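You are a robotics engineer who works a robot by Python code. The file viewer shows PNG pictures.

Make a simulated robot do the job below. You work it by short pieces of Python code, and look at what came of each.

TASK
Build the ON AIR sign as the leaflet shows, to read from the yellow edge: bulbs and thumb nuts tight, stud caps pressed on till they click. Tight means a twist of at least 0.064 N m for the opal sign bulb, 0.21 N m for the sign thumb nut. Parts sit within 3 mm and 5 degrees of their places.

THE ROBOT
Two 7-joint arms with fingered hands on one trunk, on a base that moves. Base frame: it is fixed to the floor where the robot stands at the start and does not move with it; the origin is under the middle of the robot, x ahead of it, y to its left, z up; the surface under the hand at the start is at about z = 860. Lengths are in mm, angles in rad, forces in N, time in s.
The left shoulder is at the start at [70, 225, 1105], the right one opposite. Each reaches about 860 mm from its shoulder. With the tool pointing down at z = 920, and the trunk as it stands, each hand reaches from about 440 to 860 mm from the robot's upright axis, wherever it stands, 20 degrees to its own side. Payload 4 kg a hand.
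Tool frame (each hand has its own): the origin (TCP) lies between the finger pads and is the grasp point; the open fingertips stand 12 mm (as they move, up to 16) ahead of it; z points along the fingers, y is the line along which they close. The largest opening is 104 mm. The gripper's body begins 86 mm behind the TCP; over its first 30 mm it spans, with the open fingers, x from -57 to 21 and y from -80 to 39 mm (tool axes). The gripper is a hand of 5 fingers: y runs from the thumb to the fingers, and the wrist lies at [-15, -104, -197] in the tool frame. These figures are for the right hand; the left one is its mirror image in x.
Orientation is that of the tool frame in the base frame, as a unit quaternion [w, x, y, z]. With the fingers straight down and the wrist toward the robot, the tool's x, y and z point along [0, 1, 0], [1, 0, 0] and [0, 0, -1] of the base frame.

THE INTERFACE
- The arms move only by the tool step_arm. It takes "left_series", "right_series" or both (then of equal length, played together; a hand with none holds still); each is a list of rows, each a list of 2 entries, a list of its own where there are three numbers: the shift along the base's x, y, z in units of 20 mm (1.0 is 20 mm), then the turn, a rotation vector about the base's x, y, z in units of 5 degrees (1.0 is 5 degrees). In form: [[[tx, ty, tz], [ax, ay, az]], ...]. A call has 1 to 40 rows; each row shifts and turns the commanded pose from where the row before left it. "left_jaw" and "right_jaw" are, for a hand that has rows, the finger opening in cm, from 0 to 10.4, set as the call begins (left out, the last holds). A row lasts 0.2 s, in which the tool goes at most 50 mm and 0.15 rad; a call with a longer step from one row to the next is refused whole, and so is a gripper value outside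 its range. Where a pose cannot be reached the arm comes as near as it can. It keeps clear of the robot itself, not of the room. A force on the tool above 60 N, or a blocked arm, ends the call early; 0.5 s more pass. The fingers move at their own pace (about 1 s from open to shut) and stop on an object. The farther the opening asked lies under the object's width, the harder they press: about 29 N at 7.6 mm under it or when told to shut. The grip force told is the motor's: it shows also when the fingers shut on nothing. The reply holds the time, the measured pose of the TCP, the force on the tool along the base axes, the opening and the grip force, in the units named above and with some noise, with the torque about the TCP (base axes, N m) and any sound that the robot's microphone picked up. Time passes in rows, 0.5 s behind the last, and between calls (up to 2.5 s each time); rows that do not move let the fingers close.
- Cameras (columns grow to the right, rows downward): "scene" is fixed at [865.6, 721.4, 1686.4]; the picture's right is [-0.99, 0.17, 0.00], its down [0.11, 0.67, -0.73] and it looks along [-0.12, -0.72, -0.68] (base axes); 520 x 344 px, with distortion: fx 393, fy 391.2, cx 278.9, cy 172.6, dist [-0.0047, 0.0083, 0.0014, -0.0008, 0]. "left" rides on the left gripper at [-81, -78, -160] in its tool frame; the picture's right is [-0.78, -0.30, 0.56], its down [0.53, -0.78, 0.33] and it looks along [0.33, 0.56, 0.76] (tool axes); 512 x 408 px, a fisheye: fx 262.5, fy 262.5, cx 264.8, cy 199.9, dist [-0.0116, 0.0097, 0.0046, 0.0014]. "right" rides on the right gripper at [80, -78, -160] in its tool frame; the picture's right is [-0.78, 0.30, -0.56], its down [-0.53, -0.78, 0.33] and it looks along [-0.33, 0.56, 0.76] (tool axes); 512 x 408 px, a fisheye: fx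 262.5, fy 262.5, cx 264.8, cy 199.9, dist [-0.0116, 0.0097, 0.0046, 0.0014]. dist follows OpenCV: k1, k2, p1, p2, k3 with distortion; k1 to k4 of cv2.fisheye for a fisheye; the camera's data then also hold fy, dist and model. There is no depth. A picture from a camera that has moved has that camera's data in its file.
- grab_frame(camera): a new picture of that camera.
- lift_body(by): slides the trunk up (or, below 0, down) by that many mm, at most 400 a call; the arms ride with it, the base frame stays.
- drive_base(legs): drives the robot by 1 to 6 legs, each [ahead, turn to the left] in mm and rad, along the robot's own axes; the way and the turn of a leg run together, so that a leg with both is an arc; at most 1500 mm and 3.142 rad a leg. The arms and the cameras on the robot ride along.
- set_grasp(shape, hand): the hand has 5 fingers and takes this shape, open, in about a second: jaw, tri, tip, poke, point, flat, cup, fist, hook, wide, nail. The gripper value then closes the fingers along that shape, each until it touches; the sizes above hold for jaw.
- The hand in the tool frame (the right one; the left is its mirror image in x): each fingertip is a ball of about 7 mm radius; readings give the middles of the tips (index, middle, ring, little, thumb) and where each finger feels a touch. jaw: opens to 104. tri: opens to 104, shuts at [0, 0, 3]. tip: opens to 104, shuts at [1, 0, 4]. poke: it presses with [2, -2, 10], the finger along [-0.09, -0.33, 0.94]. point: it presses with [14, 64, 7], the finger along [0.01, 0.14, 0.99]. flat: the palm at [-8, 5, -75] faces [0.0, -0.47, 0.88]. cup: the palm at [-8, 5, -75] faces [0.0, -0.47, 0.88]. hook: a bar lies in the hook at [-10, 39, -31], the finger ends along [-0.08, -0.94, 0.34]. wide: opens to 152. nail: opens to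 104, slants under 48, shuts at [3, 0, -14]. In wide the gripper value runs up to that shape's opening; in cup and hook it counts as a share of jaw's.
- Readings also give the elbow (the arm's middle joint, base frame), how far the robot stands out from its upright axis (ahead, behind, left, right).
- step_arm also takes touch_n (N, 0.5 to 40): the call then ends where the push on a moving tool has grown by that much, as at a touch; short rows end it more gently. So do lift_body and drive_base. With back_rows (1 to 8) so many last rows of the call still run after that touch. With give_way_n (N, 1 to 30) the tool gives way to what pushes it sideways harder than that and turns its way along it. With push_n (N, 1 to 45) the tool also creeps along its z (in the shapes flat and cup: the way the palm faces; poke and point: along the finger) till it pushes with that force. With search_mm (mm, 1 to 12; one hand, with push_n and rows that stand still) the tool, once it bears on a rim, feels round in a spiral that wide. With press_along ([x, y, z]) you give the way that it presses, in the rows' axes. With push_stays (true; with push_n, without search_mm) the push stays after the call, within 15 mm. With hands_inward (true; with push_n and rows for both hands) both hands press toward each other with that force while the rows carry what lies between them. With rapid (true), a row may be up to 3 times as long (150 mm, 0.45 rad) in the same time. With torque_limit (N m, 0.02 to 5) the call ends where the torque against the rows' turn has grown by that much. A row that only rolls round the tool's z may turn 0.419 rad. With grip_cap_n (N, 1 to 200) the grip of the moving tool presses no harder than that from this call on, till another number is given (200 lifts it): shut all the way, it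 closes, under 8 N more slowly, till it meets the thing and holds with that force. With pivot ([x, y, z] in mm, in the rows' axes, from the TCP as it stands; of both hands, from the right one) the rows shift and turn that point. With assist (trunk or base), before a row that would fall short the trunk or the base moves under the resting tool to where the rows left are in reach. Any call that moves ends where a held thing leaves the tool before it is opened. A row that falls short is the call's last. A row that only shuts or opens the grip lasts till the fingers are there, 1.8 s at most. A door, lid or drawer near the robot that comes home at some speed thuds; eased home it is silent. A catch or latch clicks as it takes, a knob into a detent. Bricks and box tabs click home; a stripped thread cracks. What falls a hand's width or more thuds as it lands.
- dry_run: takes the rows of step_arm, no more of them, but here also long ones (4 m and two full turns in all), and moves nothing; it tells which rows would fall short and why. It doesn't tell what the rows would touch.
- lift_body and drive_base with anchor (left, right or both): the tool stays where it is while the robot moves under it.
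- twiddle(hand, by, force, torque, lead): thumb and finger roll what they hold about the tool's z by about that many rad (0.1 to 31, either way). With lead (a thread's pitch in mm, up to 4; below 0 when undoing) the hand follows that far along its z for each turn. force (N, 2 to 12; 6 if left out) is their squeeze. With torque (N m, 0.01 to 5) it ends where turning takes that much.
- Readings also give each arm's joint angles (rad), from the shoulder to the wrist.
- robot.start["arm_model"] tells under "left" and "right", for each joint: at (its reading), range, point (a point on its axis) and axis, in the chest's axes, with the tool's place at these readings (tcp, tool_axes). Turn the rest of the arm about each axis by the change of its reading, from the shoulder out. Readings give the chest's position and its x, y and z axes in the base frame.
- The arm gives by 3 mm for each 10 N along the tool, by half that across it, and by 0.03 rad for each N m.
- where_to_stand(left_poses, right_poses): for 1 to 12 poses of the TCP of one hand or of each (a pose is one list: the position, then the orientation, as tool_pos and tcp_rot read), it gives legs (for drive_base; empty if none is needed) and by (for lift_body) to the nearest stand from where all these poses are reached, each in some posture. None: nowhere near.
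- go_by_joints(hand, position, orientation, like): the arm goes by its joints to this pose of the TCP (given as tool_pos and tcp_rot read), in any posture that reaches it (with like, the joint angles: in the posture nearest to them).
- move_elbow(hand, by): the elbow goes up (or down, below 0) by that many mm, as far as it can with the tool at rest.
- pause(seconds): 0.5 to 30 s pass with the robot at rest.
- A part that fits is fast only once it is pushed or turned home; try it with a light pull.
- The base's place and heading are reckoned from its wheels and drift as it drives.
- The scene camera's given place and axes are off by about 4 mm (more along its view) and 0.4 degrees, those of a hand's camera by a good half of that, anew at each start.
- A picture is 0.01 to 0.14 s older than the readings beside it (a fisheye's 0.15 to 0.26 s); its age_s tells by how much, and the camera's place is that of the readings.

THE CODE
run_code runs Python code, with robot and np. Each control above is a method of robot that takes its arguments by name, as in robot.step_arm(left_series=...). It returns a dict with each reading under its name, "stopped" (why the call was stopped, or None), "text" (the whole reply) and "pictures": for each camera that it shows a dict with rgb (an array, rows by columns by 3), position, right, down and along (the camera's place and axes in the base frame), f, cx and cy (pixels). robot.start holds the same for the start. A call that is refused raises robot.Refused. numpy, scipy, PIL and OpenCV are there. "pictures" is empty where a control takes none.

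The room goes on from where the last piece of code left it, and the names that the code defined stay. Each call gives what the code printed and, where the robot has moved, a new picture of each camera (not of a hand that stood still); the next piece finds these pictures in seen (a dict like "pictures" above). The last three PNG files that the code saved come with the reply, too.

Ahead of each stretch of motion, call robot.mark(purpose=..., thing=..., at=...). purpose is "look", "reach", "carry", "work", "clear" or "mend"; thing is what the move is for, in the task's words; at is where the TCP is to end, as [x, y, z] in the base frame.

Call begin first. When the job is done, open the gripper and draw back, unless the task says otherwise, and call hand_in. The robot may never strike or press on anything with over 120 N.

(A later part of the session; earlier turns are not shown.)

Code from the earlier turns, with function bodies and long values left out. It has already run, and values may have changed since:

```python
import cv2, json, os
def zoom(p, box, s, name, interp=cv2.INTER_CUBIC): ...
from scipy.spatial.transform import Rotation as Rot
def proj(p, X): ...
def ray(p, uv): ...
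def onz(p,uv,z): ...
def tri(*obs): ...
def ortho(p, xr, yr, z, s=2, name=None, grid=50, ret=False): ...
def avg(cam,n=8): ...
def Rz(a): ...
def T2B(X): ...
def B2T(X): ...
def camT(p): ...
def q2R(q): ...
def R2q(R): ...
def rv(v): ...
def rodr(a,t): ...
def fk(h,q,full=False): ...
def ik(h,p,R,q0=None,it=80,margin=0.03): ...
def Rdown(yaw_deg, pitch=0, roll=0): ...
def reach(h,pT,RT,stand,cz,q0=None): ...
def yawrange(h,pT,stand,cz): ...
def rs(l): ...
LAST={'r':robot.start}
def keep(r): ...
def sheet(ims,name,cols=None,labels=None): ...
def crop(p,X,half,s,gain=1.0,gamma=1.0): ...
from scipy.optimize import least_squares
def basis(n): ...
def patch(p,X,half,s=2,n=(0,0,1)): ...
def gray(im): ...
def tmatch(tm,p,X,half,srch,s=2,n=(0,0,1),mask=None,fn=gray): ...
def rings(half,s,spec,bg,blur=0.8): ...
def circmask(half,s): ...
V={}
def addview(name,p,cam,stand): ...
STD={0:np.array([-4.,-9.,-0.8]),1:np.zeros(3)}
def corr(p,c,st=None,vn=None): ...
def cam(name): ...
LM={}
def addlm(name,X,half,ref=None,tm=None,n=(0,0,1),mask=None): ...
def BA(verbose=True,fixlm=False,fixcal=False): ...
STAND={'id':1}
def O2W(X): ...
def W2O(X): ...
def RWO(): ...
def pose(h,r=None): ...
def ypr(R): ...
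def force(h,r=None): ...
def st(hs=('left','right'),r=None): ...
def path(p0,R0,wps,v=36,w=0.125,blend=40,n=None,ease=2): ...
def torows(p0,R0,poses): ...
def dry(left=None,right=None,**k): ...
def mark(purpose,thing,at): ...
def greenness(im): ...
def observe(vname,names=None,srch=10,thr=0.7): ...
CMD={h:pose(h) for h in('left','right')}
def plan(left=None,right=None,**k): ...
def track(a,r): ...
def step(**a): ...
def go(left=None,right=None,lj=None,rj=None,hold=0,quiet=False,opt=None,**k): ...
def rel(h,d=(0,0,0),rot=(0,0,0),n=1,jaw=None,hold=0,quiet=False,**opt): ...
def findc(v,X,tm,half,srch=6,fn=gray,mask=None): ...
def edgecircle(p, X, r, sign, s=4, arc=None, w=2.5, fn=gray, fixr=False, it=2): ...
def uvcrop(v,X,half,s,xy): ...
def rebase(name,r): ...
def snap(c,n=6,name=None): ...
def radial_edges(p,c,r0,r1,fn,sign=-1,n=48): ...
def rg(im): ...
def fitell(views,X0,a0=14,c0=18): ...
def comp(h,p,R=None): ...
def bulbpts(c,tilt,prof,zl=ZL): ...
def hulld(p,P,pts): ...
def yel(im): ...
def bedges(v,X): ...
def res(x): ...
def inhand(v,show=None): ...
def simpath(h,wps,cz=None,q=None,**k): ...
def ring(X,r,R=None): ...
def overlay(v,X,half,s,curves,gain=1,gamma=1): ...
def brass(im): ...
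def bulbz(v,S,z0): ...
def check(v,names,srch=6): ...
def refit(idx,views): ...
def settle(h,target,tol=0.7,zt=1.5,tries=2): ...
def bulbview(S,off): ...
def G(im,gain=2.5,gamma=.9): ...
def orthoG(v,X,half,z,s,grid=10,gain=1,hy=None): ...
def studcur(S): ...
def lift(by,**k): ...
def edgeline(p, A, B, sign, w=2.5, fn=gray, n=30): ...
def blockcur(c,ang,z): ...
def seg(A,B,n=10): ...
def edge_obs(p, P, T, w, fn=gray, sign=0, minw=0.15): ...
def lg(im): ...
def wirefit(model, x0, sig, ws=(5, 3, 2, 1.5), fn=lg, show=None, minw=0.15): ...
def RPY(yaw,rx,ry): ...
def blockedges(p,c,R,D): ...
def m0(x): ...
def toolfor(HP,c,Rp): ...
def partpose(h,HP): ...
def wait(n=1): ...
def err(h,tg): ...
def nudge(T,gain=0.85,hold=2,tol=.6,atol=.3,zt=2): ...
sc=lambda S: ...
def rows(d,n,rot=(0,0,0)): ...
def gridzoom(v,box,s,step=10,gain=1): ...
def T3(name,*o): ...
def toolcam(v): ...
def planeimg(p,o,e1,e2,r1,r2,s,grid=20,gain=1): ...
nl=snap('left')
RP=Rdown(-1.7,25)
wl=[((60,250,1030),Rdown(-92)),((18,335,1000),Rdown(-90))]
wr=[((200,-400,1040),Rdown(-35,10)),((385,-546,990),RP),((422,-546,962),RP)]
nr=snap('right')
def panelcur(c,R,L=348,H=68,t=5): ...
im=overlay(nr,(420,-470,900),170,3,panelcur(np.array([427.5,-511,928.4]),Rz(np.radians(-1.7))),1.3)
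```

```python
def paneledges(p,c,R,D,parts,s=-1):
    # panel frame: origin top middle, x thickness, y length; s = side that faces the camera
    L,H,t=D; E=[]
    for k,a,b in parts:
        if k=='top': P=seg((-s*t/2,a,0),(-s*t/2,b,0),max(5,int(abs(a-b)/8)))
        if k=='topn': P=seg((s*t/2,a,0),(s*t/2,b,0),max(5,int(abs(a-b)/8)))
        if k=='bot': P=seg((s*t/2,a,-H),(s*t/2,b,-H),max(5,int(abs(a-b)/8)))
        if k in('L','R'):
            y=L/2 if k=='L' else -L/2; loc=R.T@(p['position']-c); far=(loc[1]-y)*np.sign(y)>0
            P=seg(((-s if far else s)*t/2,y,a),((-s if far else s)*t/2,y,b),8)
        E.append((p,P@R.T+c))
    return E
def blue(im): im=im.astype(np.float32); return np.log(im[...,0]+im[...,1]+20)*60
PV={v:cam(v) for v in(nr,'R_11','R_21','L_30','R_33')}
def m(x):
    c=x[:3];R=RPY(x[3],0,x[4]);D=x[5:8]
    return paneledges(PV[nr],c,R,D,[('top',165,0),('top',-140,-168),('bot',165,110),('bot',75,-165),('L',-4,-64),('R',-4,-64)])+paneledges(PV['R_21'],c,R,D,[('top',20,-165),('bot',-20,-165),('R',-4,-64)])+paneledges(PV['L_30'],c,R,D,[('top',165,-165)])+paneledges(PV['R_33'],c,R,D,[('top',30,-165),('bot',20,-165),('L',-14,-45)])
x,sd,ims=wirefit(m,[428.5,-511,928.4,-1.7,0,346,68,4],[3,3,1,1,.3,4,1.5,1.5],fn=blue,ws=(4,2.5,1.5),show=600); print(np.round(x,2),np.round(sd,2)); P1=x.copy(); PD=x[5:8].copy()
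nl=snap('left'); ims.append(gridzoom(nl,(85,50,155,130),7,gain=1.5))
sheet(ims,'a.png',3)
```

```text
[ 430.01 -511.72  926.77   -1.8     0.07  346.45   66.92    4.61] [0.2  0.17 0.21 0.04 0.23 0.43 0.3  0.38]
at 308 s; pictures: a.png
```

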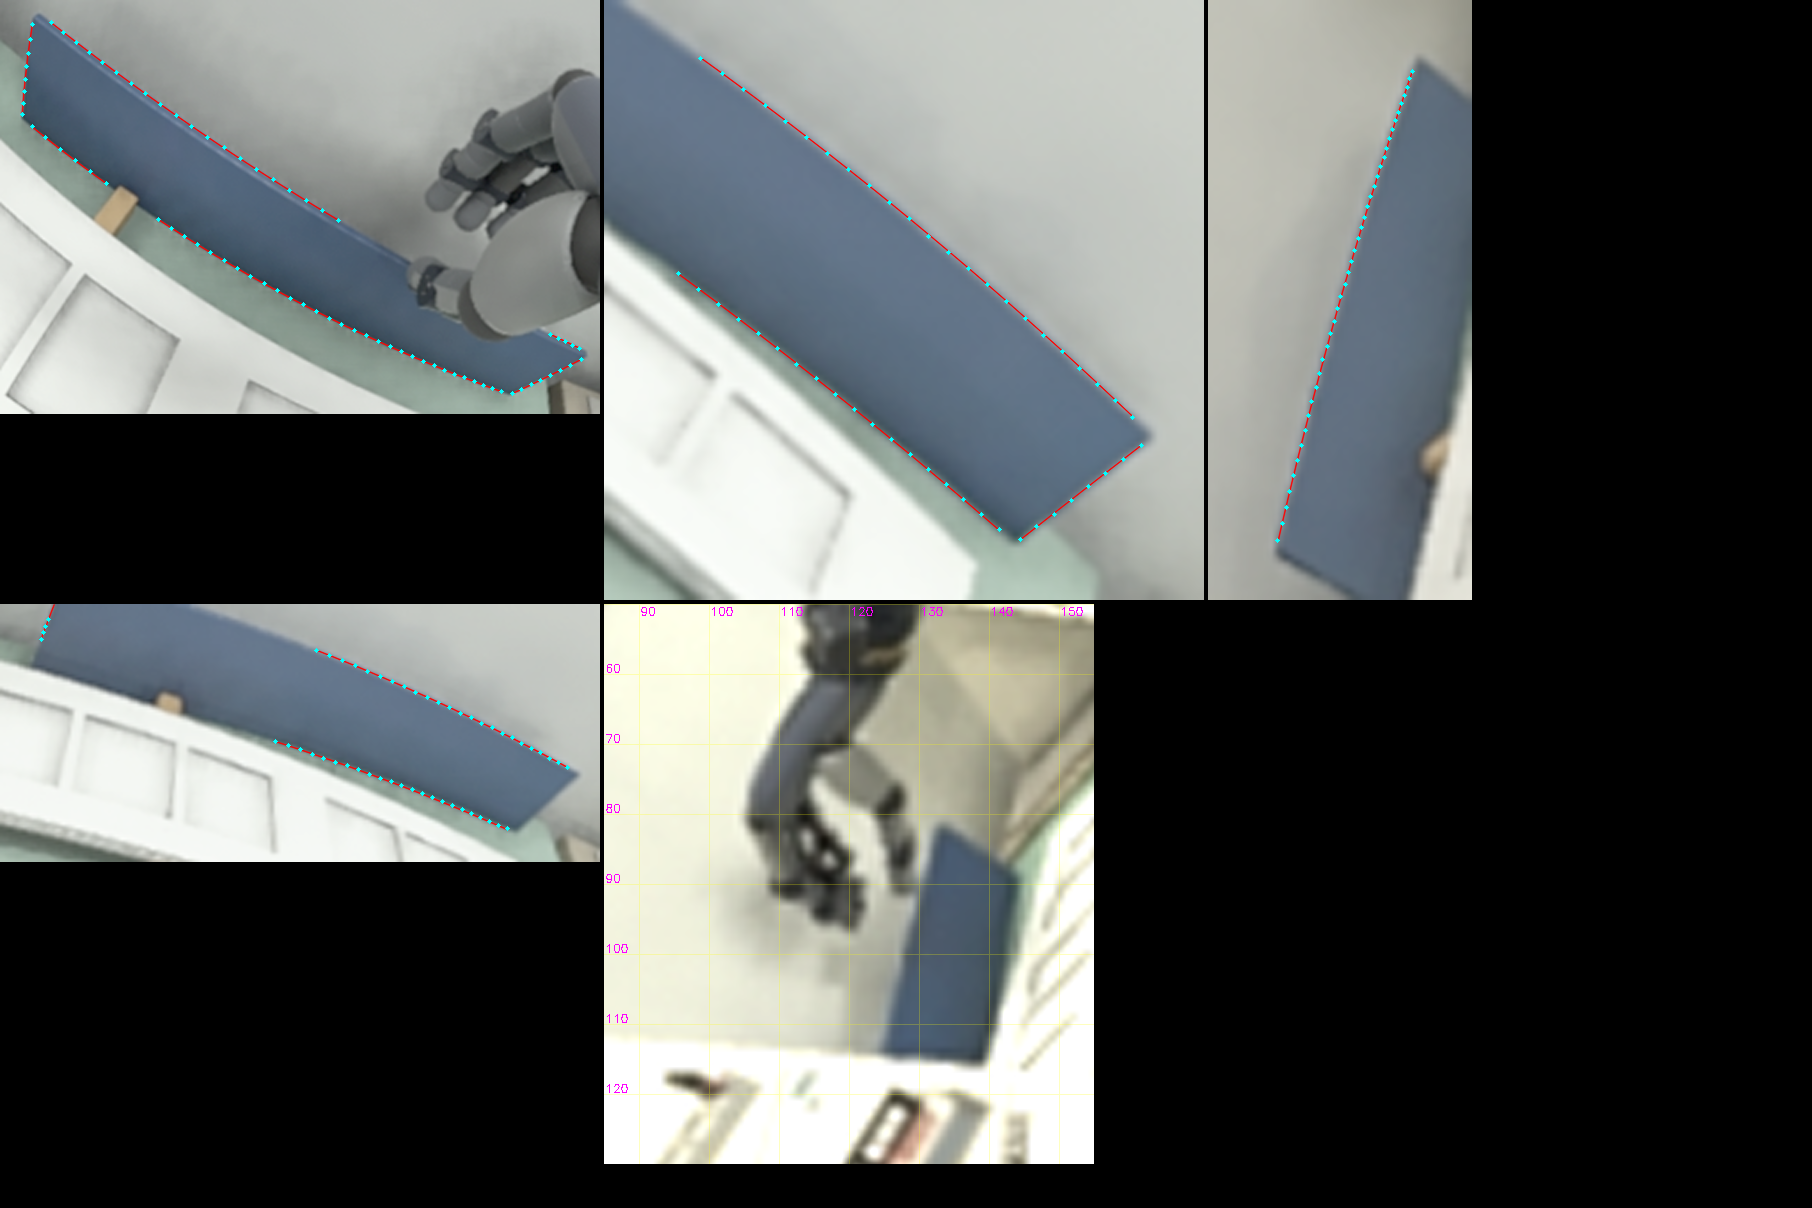

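```python
r=go(right=[((427.7,-546,950),RP),((427.9,-546,907),RP)],v=6,blend=5,ease=0,opt=dict(touch_n=3))
nr=snap('right');nl=snap('left')
sheet([gridzoom(nl,(95,60,155,120),9,gain=1.5),crop(cam(nr),pose('right')[0],70,4)],'a.png')
```

```text
right p [ 427.6 -546.5  906.4] ypr [-1.8 24.8 -0.2] F [-0.  -0.4 -0.1] T [-0.    0.02  0.  ] gap 20.4 grip 0.0 elb [ -31. -557. 1169.] q [ 1.46  0.7  -2.04  0.84 -2.47  0.1  -1.88]
  stopped: None | clock: 310.8 | right joints allow a turn about the tool's z of: [1.396, -0.524] | chest z 1212.8
at 311 s; pictures: scene, right, a.png
```

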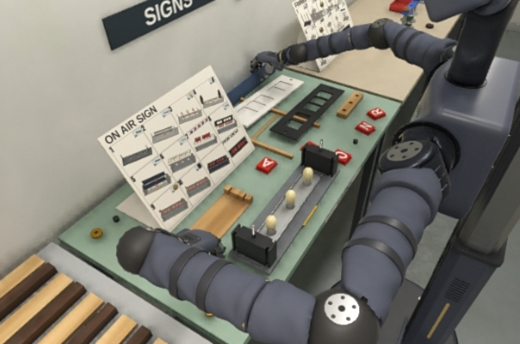

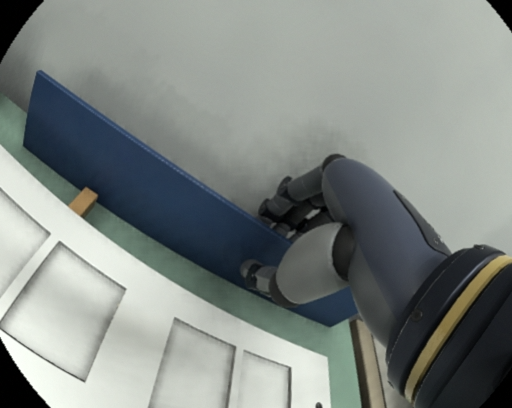

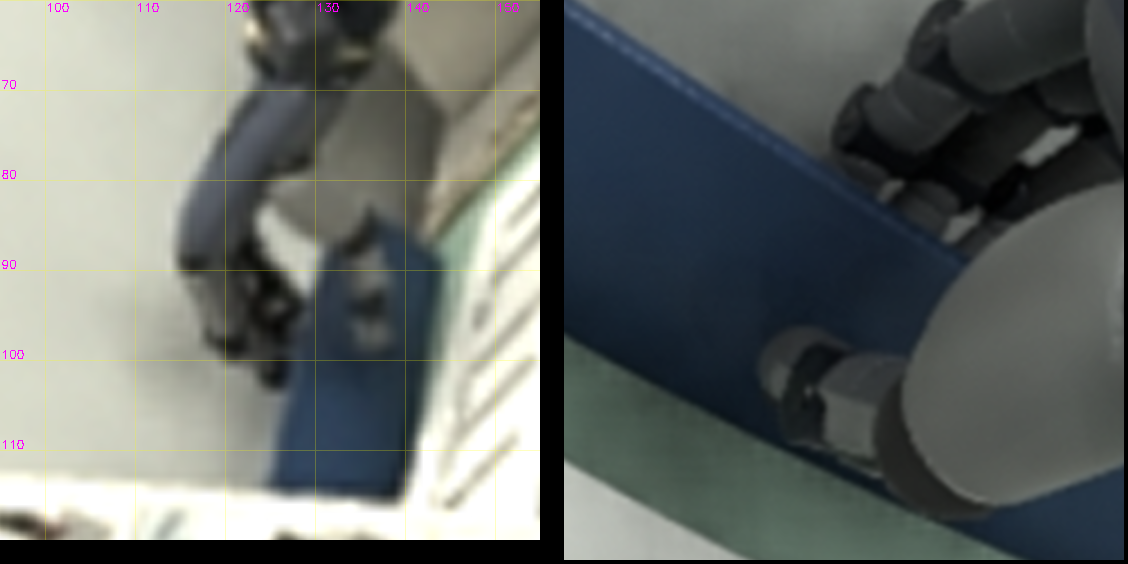

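```python
r=rel('right',jaw=0,n=3,grip_cap_n=200); print(r['right_fingertips'])
n1=snap('right')
mark('carry','side panel',(-42,-45,921))
r=rel('right',(-2,0,45),n=4,hold=3); print(r['right_fingertips'])
nr=snap('right');print(n1,nr)
sheet([cam(n1)['rgb'],cam(nr)['rgb']],'a.png')
```

```text
right p [ 427.3 -547.7  905.7] ypr [-1.6 24.9 -0.3] F [-0.5  0.4  0.8] T [-0.06  0.03  0.01] gap 1.2 grip 29.3 elb [ -34. -557. 1174.] q [ 1.46  0.69 -2.04  0.84 -2.47  0.1  -1.88]
  stopped: None | clock: 312.3 | left_mean force: [0.02, -0.01, 0.14] | right_mean force: [0.15, 0.01, 0.07] | right_touch: [[5.4, 2.0, 3.3], [-10.1, -1.7, 1.5], [-26.9, -4.0, -0.5], -, [-0.3, -3.8, 1.8]] | right joints allow a turn about the tool's z of: [1.396, -0.524] | chest z 1212.8
[[6.0, 5.8, 3.8], [-11.6, 3.6, 2.5], [-26.8, 2.3, -1.1], [-43.3, 7.2, -12.8], [1.4, -9.1, 1.6]]
right p [ 424.1 -545.6  950.4] ypr [-1.6 24.9 -0.3] F [-0.3 -0.5 -1.7] T [-0.03 -0.01  0.  ] gap 1.1 grip 28.7 elb [ -37. -566. 1212.] q [ 1.61  0.73 -2.18  0.95 -2.35  0.14 -1.91]
  stopped: None | clock: 314.4 | left_mean force: [-0.04, -0.04, -0.01] | right_mean force: [-0.12, -0.03, -1.62] | right_touch: [[7.5, 2.1, 3.3], [-11.2, -1.4, 1.1], [-26.9, -3.9, -1.2], -, [-0.2, -3.6, 2.0]] | right joints allow a turn about the tool's z of: [1.571, -0.698] | chest z 1212.8
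[[7.2, 5.7, 3.6], [-12.0, 4.0, 1.7], [-26.6, 3.1, -1.3], [-43.3, 7.2, -12.8], [1.4, -9.1, 1.6]]
R_51 R_52
at 314 s; pictures: scene, right, a.png
```

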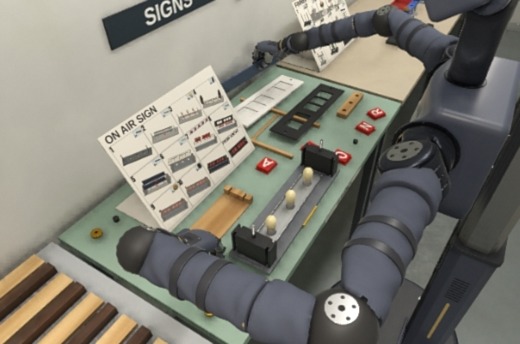

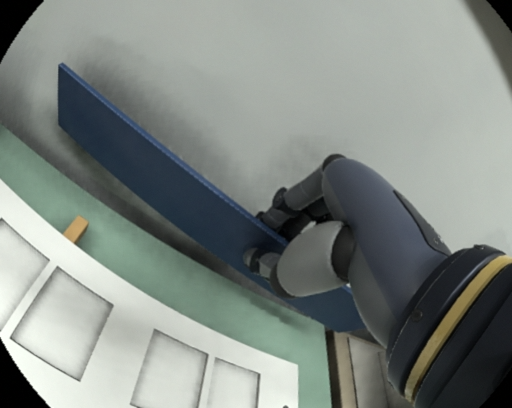

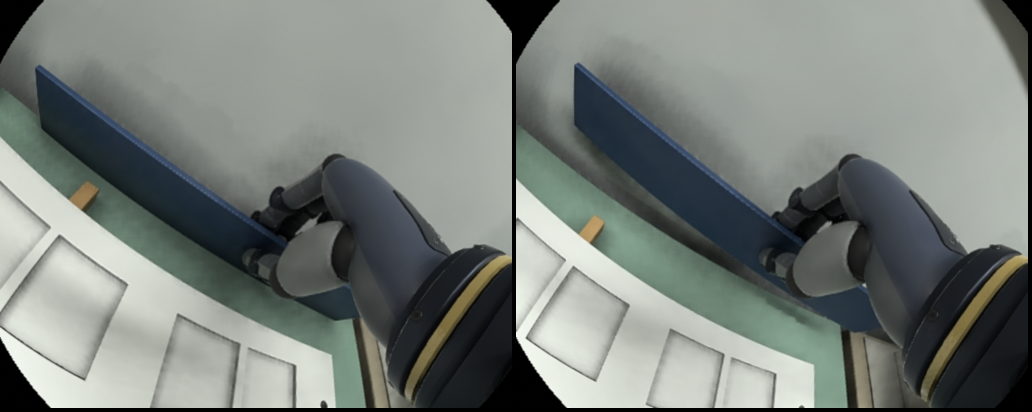

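```python
def fitpanel(v,HP,parts,ws=(8,5,3,2,1.5),extra=None,sig=(4,4,3,4,3,6)):
    p,R=V[v]['pose']; c0=p+R@HP[0]; R0=R@HP[1]; P=cam(v); EX=[(cam(a),b,s) for a,b,s in (extra or [])]
    # parameters: shift, and turn about the TCP (z, x, y order of sig)
    def ps(x): Q=rv(np.radians([x[4],x[5],x[3]])); return p+Q@(c0-p)+x[:3],Q@R0
    def m(x):
        c,Rp=ps(x); o=paneledges(P,c,Rp,PD,parts)
        for q,b,s in EX: o+=paneledges(q,c,Rp,PD,b,s)
        return o
    x,sd,ims=wirefit(m,np.zeros(6),sig,fn=blue,ws=ws,show=700); c,Rp=ps(x)
    print('panel',np.round(c,1),'yaw,tiltY,rollX',np.round(Rot.from_matrix(Rp).as_euler('ZYX',degrees=True),2),'sd',np.round(sd,2))
    return (R.T@(c-p),R.T@Rp),ims
def pnp(v,pts,uv,c0,R0):
    P=cam(v); f=least_squares(lambda x:np.r_[(proj(P,np.array(pts)@(rv(x[3:])@R0).T+c0+x[:3])-np.array(uv)).ravel(),x[:3]*.05,x[3:]*2],np.zeros(6)); print(np.round(f.fun[:2*len(pts)],1)); return c0+f.x[:3],rv(f.x[3:])@R0
L_,H_,t_=PD; p,R=V[nr]['pose']
c,Rp=pnp(nr,[(t_/2,L_/2,0),(-t_/2,L_/2,-H_),(-t_/2,-L_/2,-H_)],[(62,63),(58.5,125),(339,331)],p+[0,35,18],RPY(-8,0,-20))
HP1=(R.T@(c-p),R.T@Rp)
parts=[('top',165,0),('topn',160,10),('bot',165,10),('bot',-110,-165),('L',-4,-63)]
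HP1,ims=fitpanel(nr,HP1,parts,ws=(4,3,2,1.5),sig=(6,6,6,6,6,8)); print(np.round(HP1[0],1),np.round(HP1[1],3))
sheet(ims,'a.png')
```

```text
[ 0.1  0.1 -0.1 -0.1  0.   0. ]
panel [ 423.2 -508.5  970.7] yaw,tiltY,rollX [-10.6  -17.5   -1.28] sd [1.58 1.47 1.05 0.3  0.22 0.37]
[ 36.9   6.7 -19.5] [[-0.148  0.987  0.063]
 [ 0.981  0.139  0.135]
 [ 0.124  0.082 -0.989]]
at 314 s; pictures: a.png
```

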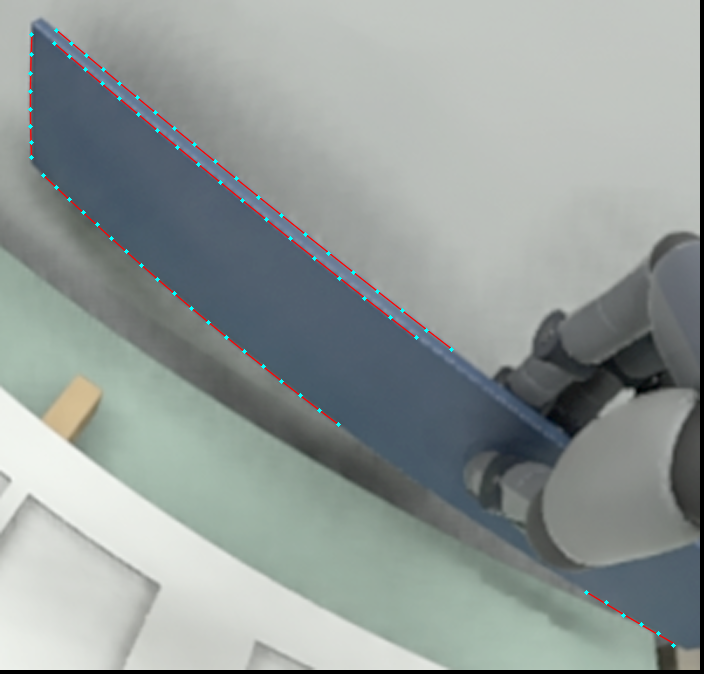

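```python
STL=LM['tL']['X'].copy();STR=LM['tR']['X'].copy(); BC=(STL+STR)/2; BASEYAW=-np.degrees(np.arctan2(STL[0]-STR[0],STL[1]-STR[1])); RB=Rz(np.radians(BASEYAW)); print(BC,BASEYAW)
def onbase(x,y,z): return np.r_[(RB@[x,y,0])[:2]+BC[:2],z]
w=[toolfor(HP1,(380,-508,1020),RPY(-6,0,-10)),toolfor(HP1,(170,-440,1070),RB),toolfor(HP1,(-30,-60,1072),RB),toolfor(HP1,onbase(-45.3,0,1068),RB),toolfor(HP1,onbase(-45.3,0,1022),RB)]
print([ (np.round(a),np.round(ypr(b))) for a,b in w])
simpath('right',w+[toolfor(HP1,onbase(-45.3,0,941),RB)],blend=30); dry(right=w+[toolfor(HP1,onbase(-45.3,0,941),RB)],blend=30)
```

```text
[  3.4014192  -10.55997311 985.11703404] -0.9905791510191224
[(array([ 381., -544.,  997.]), array([ 2., 18.,  3.])), (array([ 171., -476., 1048.]), array([7., 8., 4.])), (array([ -29.,  -96., 1050.]), array([7., 8., 4.])), (array([ -41.,  -46., 1046.]), array([7., 8., 4.])), (array([ -41.,  -46., 1000.]), array([7., 8., 4.]))]
0 [ 418. -546.  960.] [ 1.7   0.72 -2.33  0.98 -2.23  0.09 -1.92] 0.0 0.0 elb [ -37. -566. 1233.]
3 [ 340. -530. 1007.] [ 2.02  0.89 -2.47  1.35 -1.53  0.23 -2.63] 0.0 0.0 elb [ -93. -608. 1292.]
6 [ 241. -499. 1031.] [ 2.29  1.11 -2.54  1.77 -1.84  0.46 -2.4 ] 0.0 0.0 elb [-168. -649. 1303.]
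9 [ 155. -446. 1048.] [ 2.46  1.28 -2.53  2.12 -1.96  0.73 -2.27] 0.0 0.0 elb [-217. -670. 1285.]
12 [ 106. -352. 1048.] [ 2.39  1.11 -2.43  2.38 -2.2   0.88 -1.77] 0.0 0.0 elb [-177. -648. 1318.]
14 [  73. -290. 1049.] [ 2.33  0.89 -2.33  2.48 -2.25  0.99 -1.45] 3.5 0.008 elb [-127. -606. 1354.]
15 [  56. -258. 1049.] [ 2.37  0.7  -2.33  2.48 -2.22  0.99 -1.28] 11.3 0.024 elb [-102. -562. 1389.]
16 [  40. -227. 1049.] [ 2.43  0.49 -2.33  2.48 -2.19  0.95 -1.08] 15.4 0.033 elb [ -89. -502. 1430.]
17 [  23. -195. 1049.] [ 2.51  0.27 -2.32  2.48 -2.14  0.91 -0.88] 15.5 0.034 elb [ -93. -435. 1465.]
18 [   7. -164. 1049.] [ 2.59  0.09 -2.27  2.48 -2.09  0.88 -0.71] 11.7 0.026 elb [-108. -375. 1487.]
19 [ -10. -133. 1049.] [ 2.63 -0.02 -2.17  2.48 -2.04  0.9  -0.61] 4.4 0.01 elb [-119. -335. 1494.]
21 [ -36.  -67. 1047.] [ 2.64 -0.2  -2.    2.37 -1.87  0.95 -0.57] 0.0 0.0 elb [-129. -275. 1489.]
24 [-41. -46. 954.] [ 2.19 -0.36 -2.09  2.28 -2.14  1.26 -0.43] 0.0 0.0 elb [ -38. -227. 1381.]
end [ 2.01 -0.37 -2.16  2.24 -2.25  1.37 -0.44] 0.0 0.0
27 rows: right hand would fall short: row 16, 17, 18, 19, 20 (row 16: joint 4 at its end (1 is at the shoulder); short by 20.0 mm and 0.0 rad; another posture of the arm reaches the last pose; with assist the robot looks for a place from which the rows are in reach)
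right fingertips at the last pose, as now bent (base frame): [[644.0, -2.0, 915.0], [632.0, -17.0, 916.0], [623.0, -29.0, 918.0], [616.0, -44.0, 929.0], [628.0, 1.0, 915.0]]
at 314 s; pictures: scene
```

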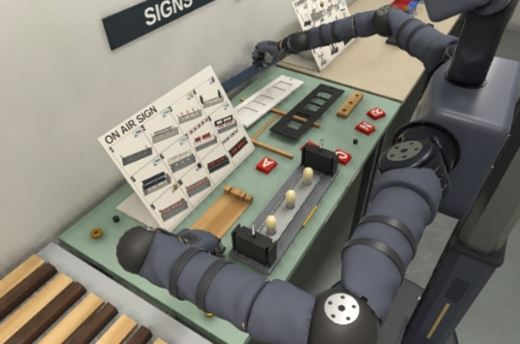

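```python
w=[toolfor(HP1,(380,-508,1020),RPY(-6,0,-10)),toolfor(HP1,(200,-420,1070),RB),toolfor(HP1,(120,-30,1072),RB),toolfor(HP1,onbase(-45.3,0,1070),RB),toolfor(HP1,onbase(-45.3,0,1022),RB)]
simpath('right',w+[toolfor(HP1,onbase(-45.3,0,941),RB)],blend=30); dry(right=w+[toolfor(HP1,onbase(-45.3,0,941),RB)],blend=30)
tp=toolfor(HP1,onbase(-45.3,0,941),RB); tq=toolfor(HP1,onbase(-45.3,0,1070),RB)
print(robot.where_to_stand(right_poses=[W2O(a[0]).tolist()+list(R2q(RWO()@a[1])) for a in(tp,tq)])['text'])
```

```text
0 [ 418. -546.  960.] [ 1.7   0.72 -2.33  0.98 -2.24  0.09 -1.92] 0.0 0.0 elb [ -37. -567. 1233.]
3 [ 344. -526. 1008.] [ 2.01  0.87 -2.47  1.34 -1.52  0.23 -2.63] 0.0 0.0 elb [ -89. -605. 1293.]
6 [ 253. -481. 1033.] [ 2.27  1.04 -2.54  1.75 -1.83  0.45 -2.34] 0.0 0.0 elb [-150. -637. 1315.]
9 [ 191. -409. 1048.] [ 2.36  1.05 -2.5   2.04 -2.    0.65 -2.07] 0.0 0.0 elb [-162. -639. 1325.]
12 [ 170. -307. 1048.] [ 2.26  0.83 -2.34  2.16 -2.17  0.8  -1.65] 0.0 0.0 elb [-106. -593. 1350.]
15 [ 149. -204. 1049.] [ 2.18  0.54 -2.19  2.17 -2.18  0.96 -1.36] 0.0 0.0 elb [ -48. -515. 1370.]
18 [ 128. -102. 1049.] [ 2.13  0.23 -2.05  2.07 -2.1   1.09 -1.21] 0.0 0.0 elb [ -12. -418. 1378.]
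21 [  47.  -57. 1049.] [ 2.16  0.05 -1.94  2.17 -2.03  1.26 -0.98] 0.0 0.0 elb [ -13. -357. 1390.]
24 [ -41.  -46. 1023.] [ 2.16 -0.16 -1.86  2.31 -2.    1.42 -0.69] 0.0 0.0 elb [ -18. -290. 1387.]
27 [-41. -46. 930.] [ 1.98 -0.32 -2.12  2.25 -2.24  1.41 -0.5 ] 0.0 0.0 elb [  -3. -241. 1326.]
end [ 1.95 -0.34 -2.15  2.24 -2.27  1.41 -0.48] 0.0 0.0
29 rows: every row is in reach
right fingertips at the last pose, as now bent (base frame): [[644.0, -1.0, 915.0], [632.0, -16.0, 916.0], [623.0, -28.0, 918.0], [616.0, -44.0, 929.0], [628.0, 2.0, 915.0]]
legs: []
by: 0.0
at 314 s; pictures: scene
```

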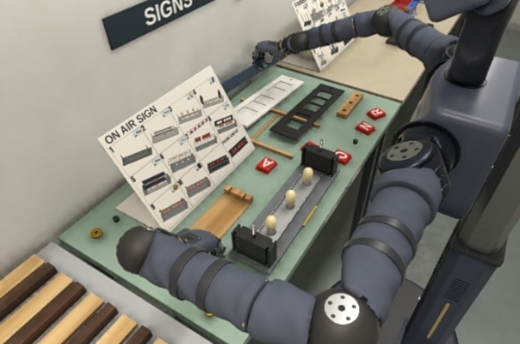

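```python
go(right=w,blend=30,v=30,hold=3); wait()
nr=snap('right');nl=snap('left');ns=snap('scene',8);print(nr,nl,ns)
check(nl,['nut1','A','I','O']);check(nr,['nut1','nut2'])
sheet([cv2.resize(G(cam(nr)['rgb'],1.3,.9),None,fx=2,fy=2,interpolation=cv2.INTER_CUBIC),gridzoom(nl,(200,10,350,200),4.3,gain=1.5)],'a.png')
```

```text
right p [-40.7 -43.7 998.3] ypr [6.9 7.6 3.7] F [-0.2 -0.1 -1.1] T [-0.07 -0.02  0.01] gap 0.9 grip 28.9 elb [  39. -313. 1233.] q [ 1.63 -0.08 -1.74  2.3  -2.3   1.85 -0.92]
  stopped: None | clock: 322.2 | left_mean force: [0.04, -0.23, -0.3] | right_mean force: [0.4, -0.32, -1.58] | right_touch: [[7.1, 2.0, 2.5], [-9.6, -1.0, 1.5], [-27.5, -2.3, 0.4], -, [-1.1, -3.8, 2.1]] | right joints allow a turn about the tool's z of: [4.538, -1.571] | chest z 1217.8
R_53 L_54 S_55
L_54 nut1 [1.1 0.3]
L_54 A [ 0.6 -2.2]
R_53 nut1 [ 1.7 -0.6]
R_53 nut2 [-1.3 -2.9]
at 323 s; pictures: scene, right
```

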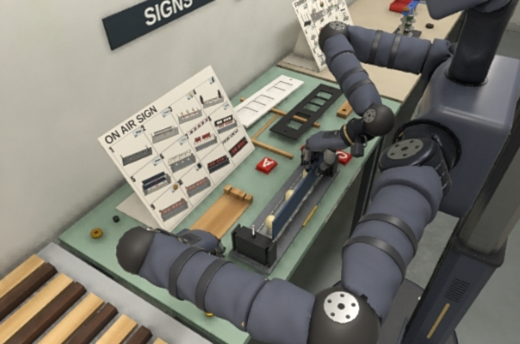

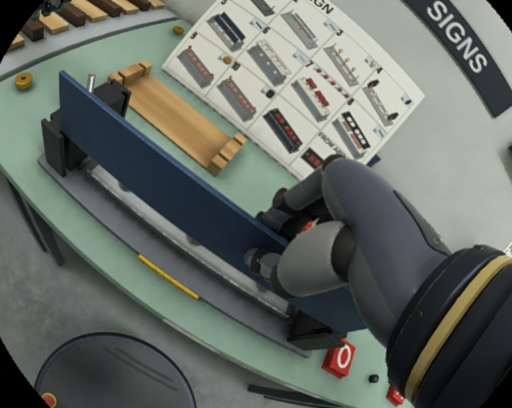

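```python
for k in('nut1',): observe(nl,[k],srch=4);observe(nr,[k],srch=4)
observe(nl,['A'],srch=5); BA(False); print(STD[2])
HP1,ims=fitpanel(nr,HP1,[('top',165,0),('topn',160,10),('bot',120,10),('bot',-150,-168),('L',-4,-40)],ws=(4,3,2,1.5),sig=(3,3,3,3,3,5))
c,Rp=V[nr]['pose'][0]+V[nr]['pose'][1]@HP1[0],V[nr]['pose'][1]@HP1[1]
def boxcur(c,R,lo,hi,col):
    f=lambda P:np.array(P,float)@R.T+c; (a,b,e),(A,B,E)=lo,hi; o=[]
    for x in(a,A):
        o.append((f(np.r_[seg((x,b,e),(x,B,e),25),seg((x,B,E),(x,b,E),25)]),col))
    return o
def blk(c,yaw):
    R=Rz(np.radians(yaw)); f=lambda P:np.array(P,float)@R.T+c
    return [(f([(41.7,16.6,0),(-41.7,16.6,0),(-41.7,-16.6,0),(41.7,-16.6,0)]),(0,255,0))]+[(f([(s*49.5,16.6,0),(s*53.7,16.6,0),(s*53.7,-16.6,0),(s*49.5,-16.6,0)]),(0,255,0)) for s in(1,-1)]
cur=boxcur(c,Rp,(-t_/2,-L_/2,-H_),(t_/2,L_/2,0),(255,0,0))+blk(np.r_[7.4,174.4,942],-.8)+blk(np.r_[0,-195.5,942],-1.3)
sheet([ims[0],overlay(nl,(-42,60,960),75,5,cur,1.6),overlay(nr,(-38,165,945),35,10,cur,2),overlay(nr,(-45,-180,945),35,10,cur,2)],'d.png',2)
```

```text
[ 0.47877704  0.29755591 -0.07095434]
panel [ -41.1   -5.1 1023.5] yaw,tiltY,rollX [-1.73  1.89 -2.31] sd [1.35 2.02 1.92 0.28 0.43 0.46]
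at 323 s; pictures: d.png
```

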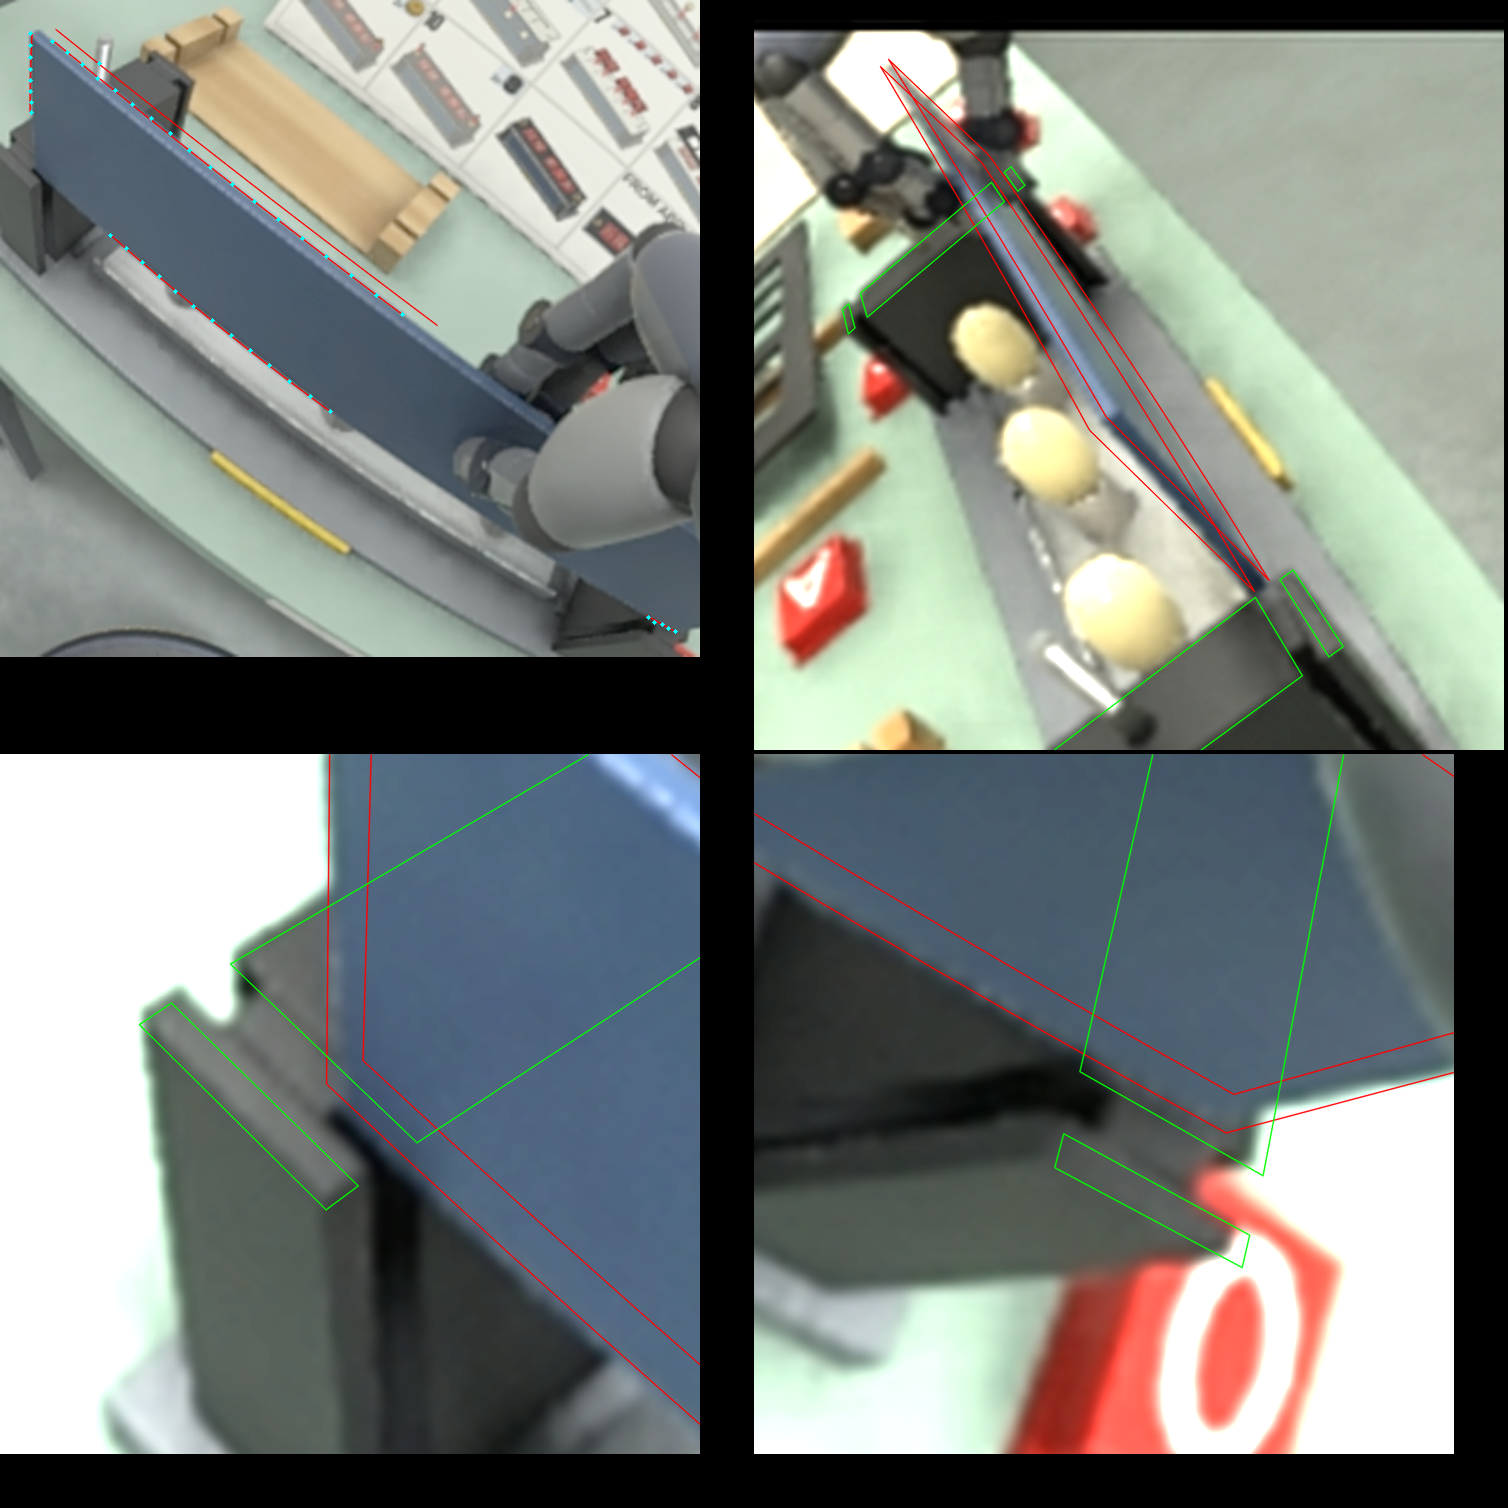

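```python
def bluish(im):
    im=im.astype(np.float32); return np.clip((im[...,2]-im[...,0])/(im.sum(2)+30),0.0,0.2)*500
def silhouette(p,c,R,D,n=12):
    L,H,t=D; Cn=np.array([[x,y,z] for x in(-t/2,t/2) for y in(-L/2,L/2) for z in(-H,0)]); loc=R.T@(p['position']-c); lo=Cn.min(0);hi=Cn.max(0); E=[]
    for i in range(8):
        for j in range(i):
            d=np.abs(Cn[i]-Cn[j])>1e-9
            if d.sum()!=1: continue
            vis=[(loc[k]>hi[k]) if Cn[i][k]==hi[k] else (loc[k]<lo[k]) for k in range(3) if not d[k]]
            if vis[0]!=vis[1]: E.append(seg(Cn[j]*.97+Cn[i]*.03,Cn[j]*.03+Cn[i]*.97,max(3,int(np.linalg.norm(Cn[i]-Cn[j])/7))))
    return E
def fitpanel2(v,HP,others=(),ws=(8,5,3,2,1.5),sig=(2,2,2,3,4,5),keep_={},lim={}):
    p,R=V[v]['pose']; c0=p+R@HP[0]; R0=R@HP[1]; cams=[(u,cam(u)) for u in(v,)+tuple(others)]
    def ps(x): Q=rv(np.radians([x[4],x[5],x[3]])); return p+Q@(c0-p)+x[:3],Q@R0
    EL=[]
    for u,P in cams:
        for E in silhouette(P,c0,R0,PD):
            ok=np.ones(len(E),bool)
            for a,b in lim.get(u,[]): ok&=~((E[:,1]>a)&(E[:,1]<b))
            idx=np.where(ok)[0]
            for g in np.split(idx,np.where(np.diff(idx)>1)[0]+1):
                if len(g)>=4: EL.append((P,E[g]))
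    def m(x):
        c,Rp=ps(x); return [(P,E@Rp.T+c) for P,E in EL]
    x,sd,ims=wirefit(m,np.zeros(6),sig,fn=bluish,ws=ws,show=700,minw=.5); c,Rp=ps(x)
    print('panel',np.round(c,1),'yaw,tiltY,rollX',np.round(Rot.from_matrix(Rp).as_euler('ZYX',degrees=True),2),'sd',np.round(sd,2))
    print(' bottom L',np.round(c+Rp@[0,L_/2,-H_],1),'bottom R',np.round(c+Rp@[0,-L_/2,-H_],1),'TCP off plane',round((p-c)@Rp[:,0],1))
    return (R.T@(c-p),R.T@Rp),ims
p,R=V[nr]['pose']; HP1=(R.T@(np.array([-41.5,-7.5,1019.5])-p),R.T@RPY(-1.2,-2.5,0))
HP1,ims=fitpanel2(nr,HP1,ws=(5,3,2,1.5),lim={nr:[(-150,0)]})
HP1,ims=fitpanel2(nr,HP1,(nl,),ws=(2,1.5,1.2),lim={nr:[(-150,0)],nl:[(-200,-10)]})
sheet(ims,'e.png')
```

```text
panel [ -42.4   -8.4 1019.4] yaw,tiltY,rollX [-1.05 -1.71 -1.77] sd [0.18 1.31 0.32 0.24 0.34 0.2 ]
 bottom L [-37.2 162.6 947.3] bottom R [ -43.8 -183.6  957.9] TCP off plane 1.8
panel [ -42.2   -8.6 1019.1] yaw,tiltY,rollX [-1.02 -1.57 -1.69] sd [0.17 0.44 0.3  0.08 0.15 0.11]
 bottom L [-37.2 162.6 947.2] bottom R [ -43.6 -183.7  957.4] TCP off plane 1.5
at 323 s; pictures: e.png
```

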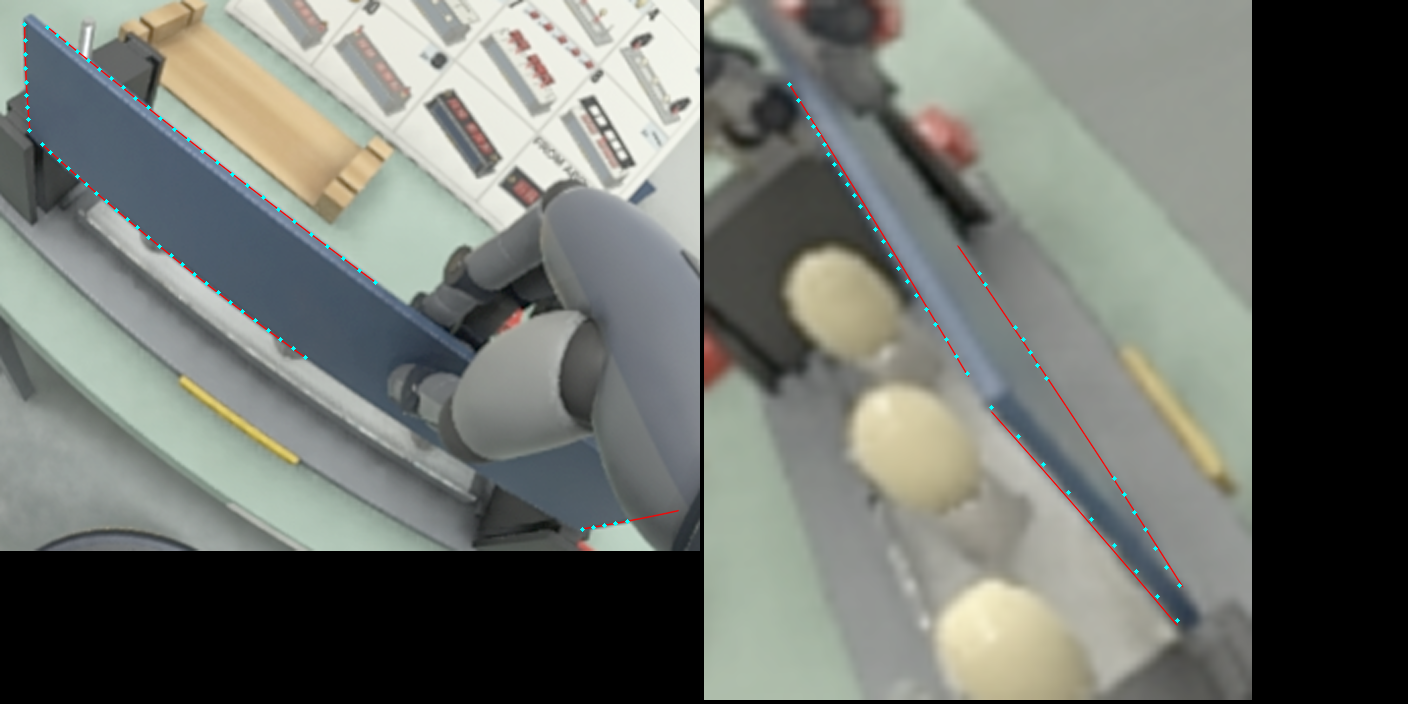

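```python
def fitpanel3(v,HP,u=None,EU=None,ws=(2,1.5,1.2),sig=(2,2,2,3,4,5),lim=[(-150,0)]):
    p,R=V[v]['pose']; c0=p+R@HP[0]; R0=R@HP[1]
    def ps(x): Q=rv(np.radians([x[4],x[5],x[3]])); return p+Q@(c0-p)+x[:3],Q@R0
    P=dict(cam(v)); P['rgb']=np.repeat(np.clip(bluish(P['rgb'])*2,0,255).astype(np.uint8)[...,None],3,2); EL=[]
    for E in silhouette(P,c0,R0,PD):
        ok=np.ones(len(E),bool)
        for a,b in lim: ok&=~((E[:,1]>a)&(E[:,1]<b))
        idx=np.where(ok)[0]
        for g in np.split(idx,np.where(np.diff(idx)>1)[0]+1):
            if len(g)>=4: EL.append((P,E[g]))
    if u: Q_=cam(u); EL+=[(Q_,E) for E in EU]
    m=lambda x:[(P,E@ps(x)[1].T+ps(x)[0]) for P,E in EL]
    x,sd,ims=wirefit(m,np.zeros(6),sig,fn=gray,ws=ws,show=700,minw=.3); c,Rp=ps(x)
    print('panel',np.round(c,1),'yaw,tiltY,rollX',np.round(Rot.from_matrix(Rp).as_euler('ZYX',degrees=True),2),'sd',np.round(sd,2))
    print(' bottom L',np.round(c+Rp@[0,L_/2,-H_],1),'bottom R',np.round(c+Rp@[0,-L_/2,-H_],1),'TCP off plane',round((p-c)@Rp[:,0],1))
    return (R.T@(c-p),R.T@Rp),ims
EU=[seg((-t_/2,L_/2-4,0),(-t_/2,0,0),16),seg((t_/2,L_/2-4,0),(t_/2,90,0),8),seg((-t_/2,L_/2,-4),(-t_/2,L_/2,-H_+3),12),seg((t_/2,L_/2,-4),(t_/2,L_/2,-H_+3),12)]
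p,R=V[nr]['pose']; HPi=(HP1[0]+R.T@[-1,0,0],HP1[1])
HP1,ims=fitpanel3(nr,HPi,nl,EU)
c,Rp=p+R@HP1[0],R@HP1[1]
cur=boxcur(c,Rp,(-t_/2,-L_/2,-H_),(t_/2,L_/2,0),(255,0,0))+blk(np.r_[7.4,174.4,942],-.8)+blk(np.r_[0,-195.5,942],-1.3)
sheet([ims[1],overlay(nl,(-38,165,955),25,14,cur,1.8),overlay(nr,(-38,165,945),25,14,cur,2),overlay(nr,(-45,-180,945),25,14,cur,2)],'f.png',2)
```

```text
panel [ -42.2   -8.4 1019.2] yaw,tiltY,rollX [-1.07 -1.54 -1.8 ] sd [0.14 0.28 0.28 0.05 0.12 0.1 ]
 bottom L [-37.1 162.6 946.9] bottom R [ -43.8 -183.6  957.8] TCP off plane 1.6
at 323 s; pictures: f.png
```

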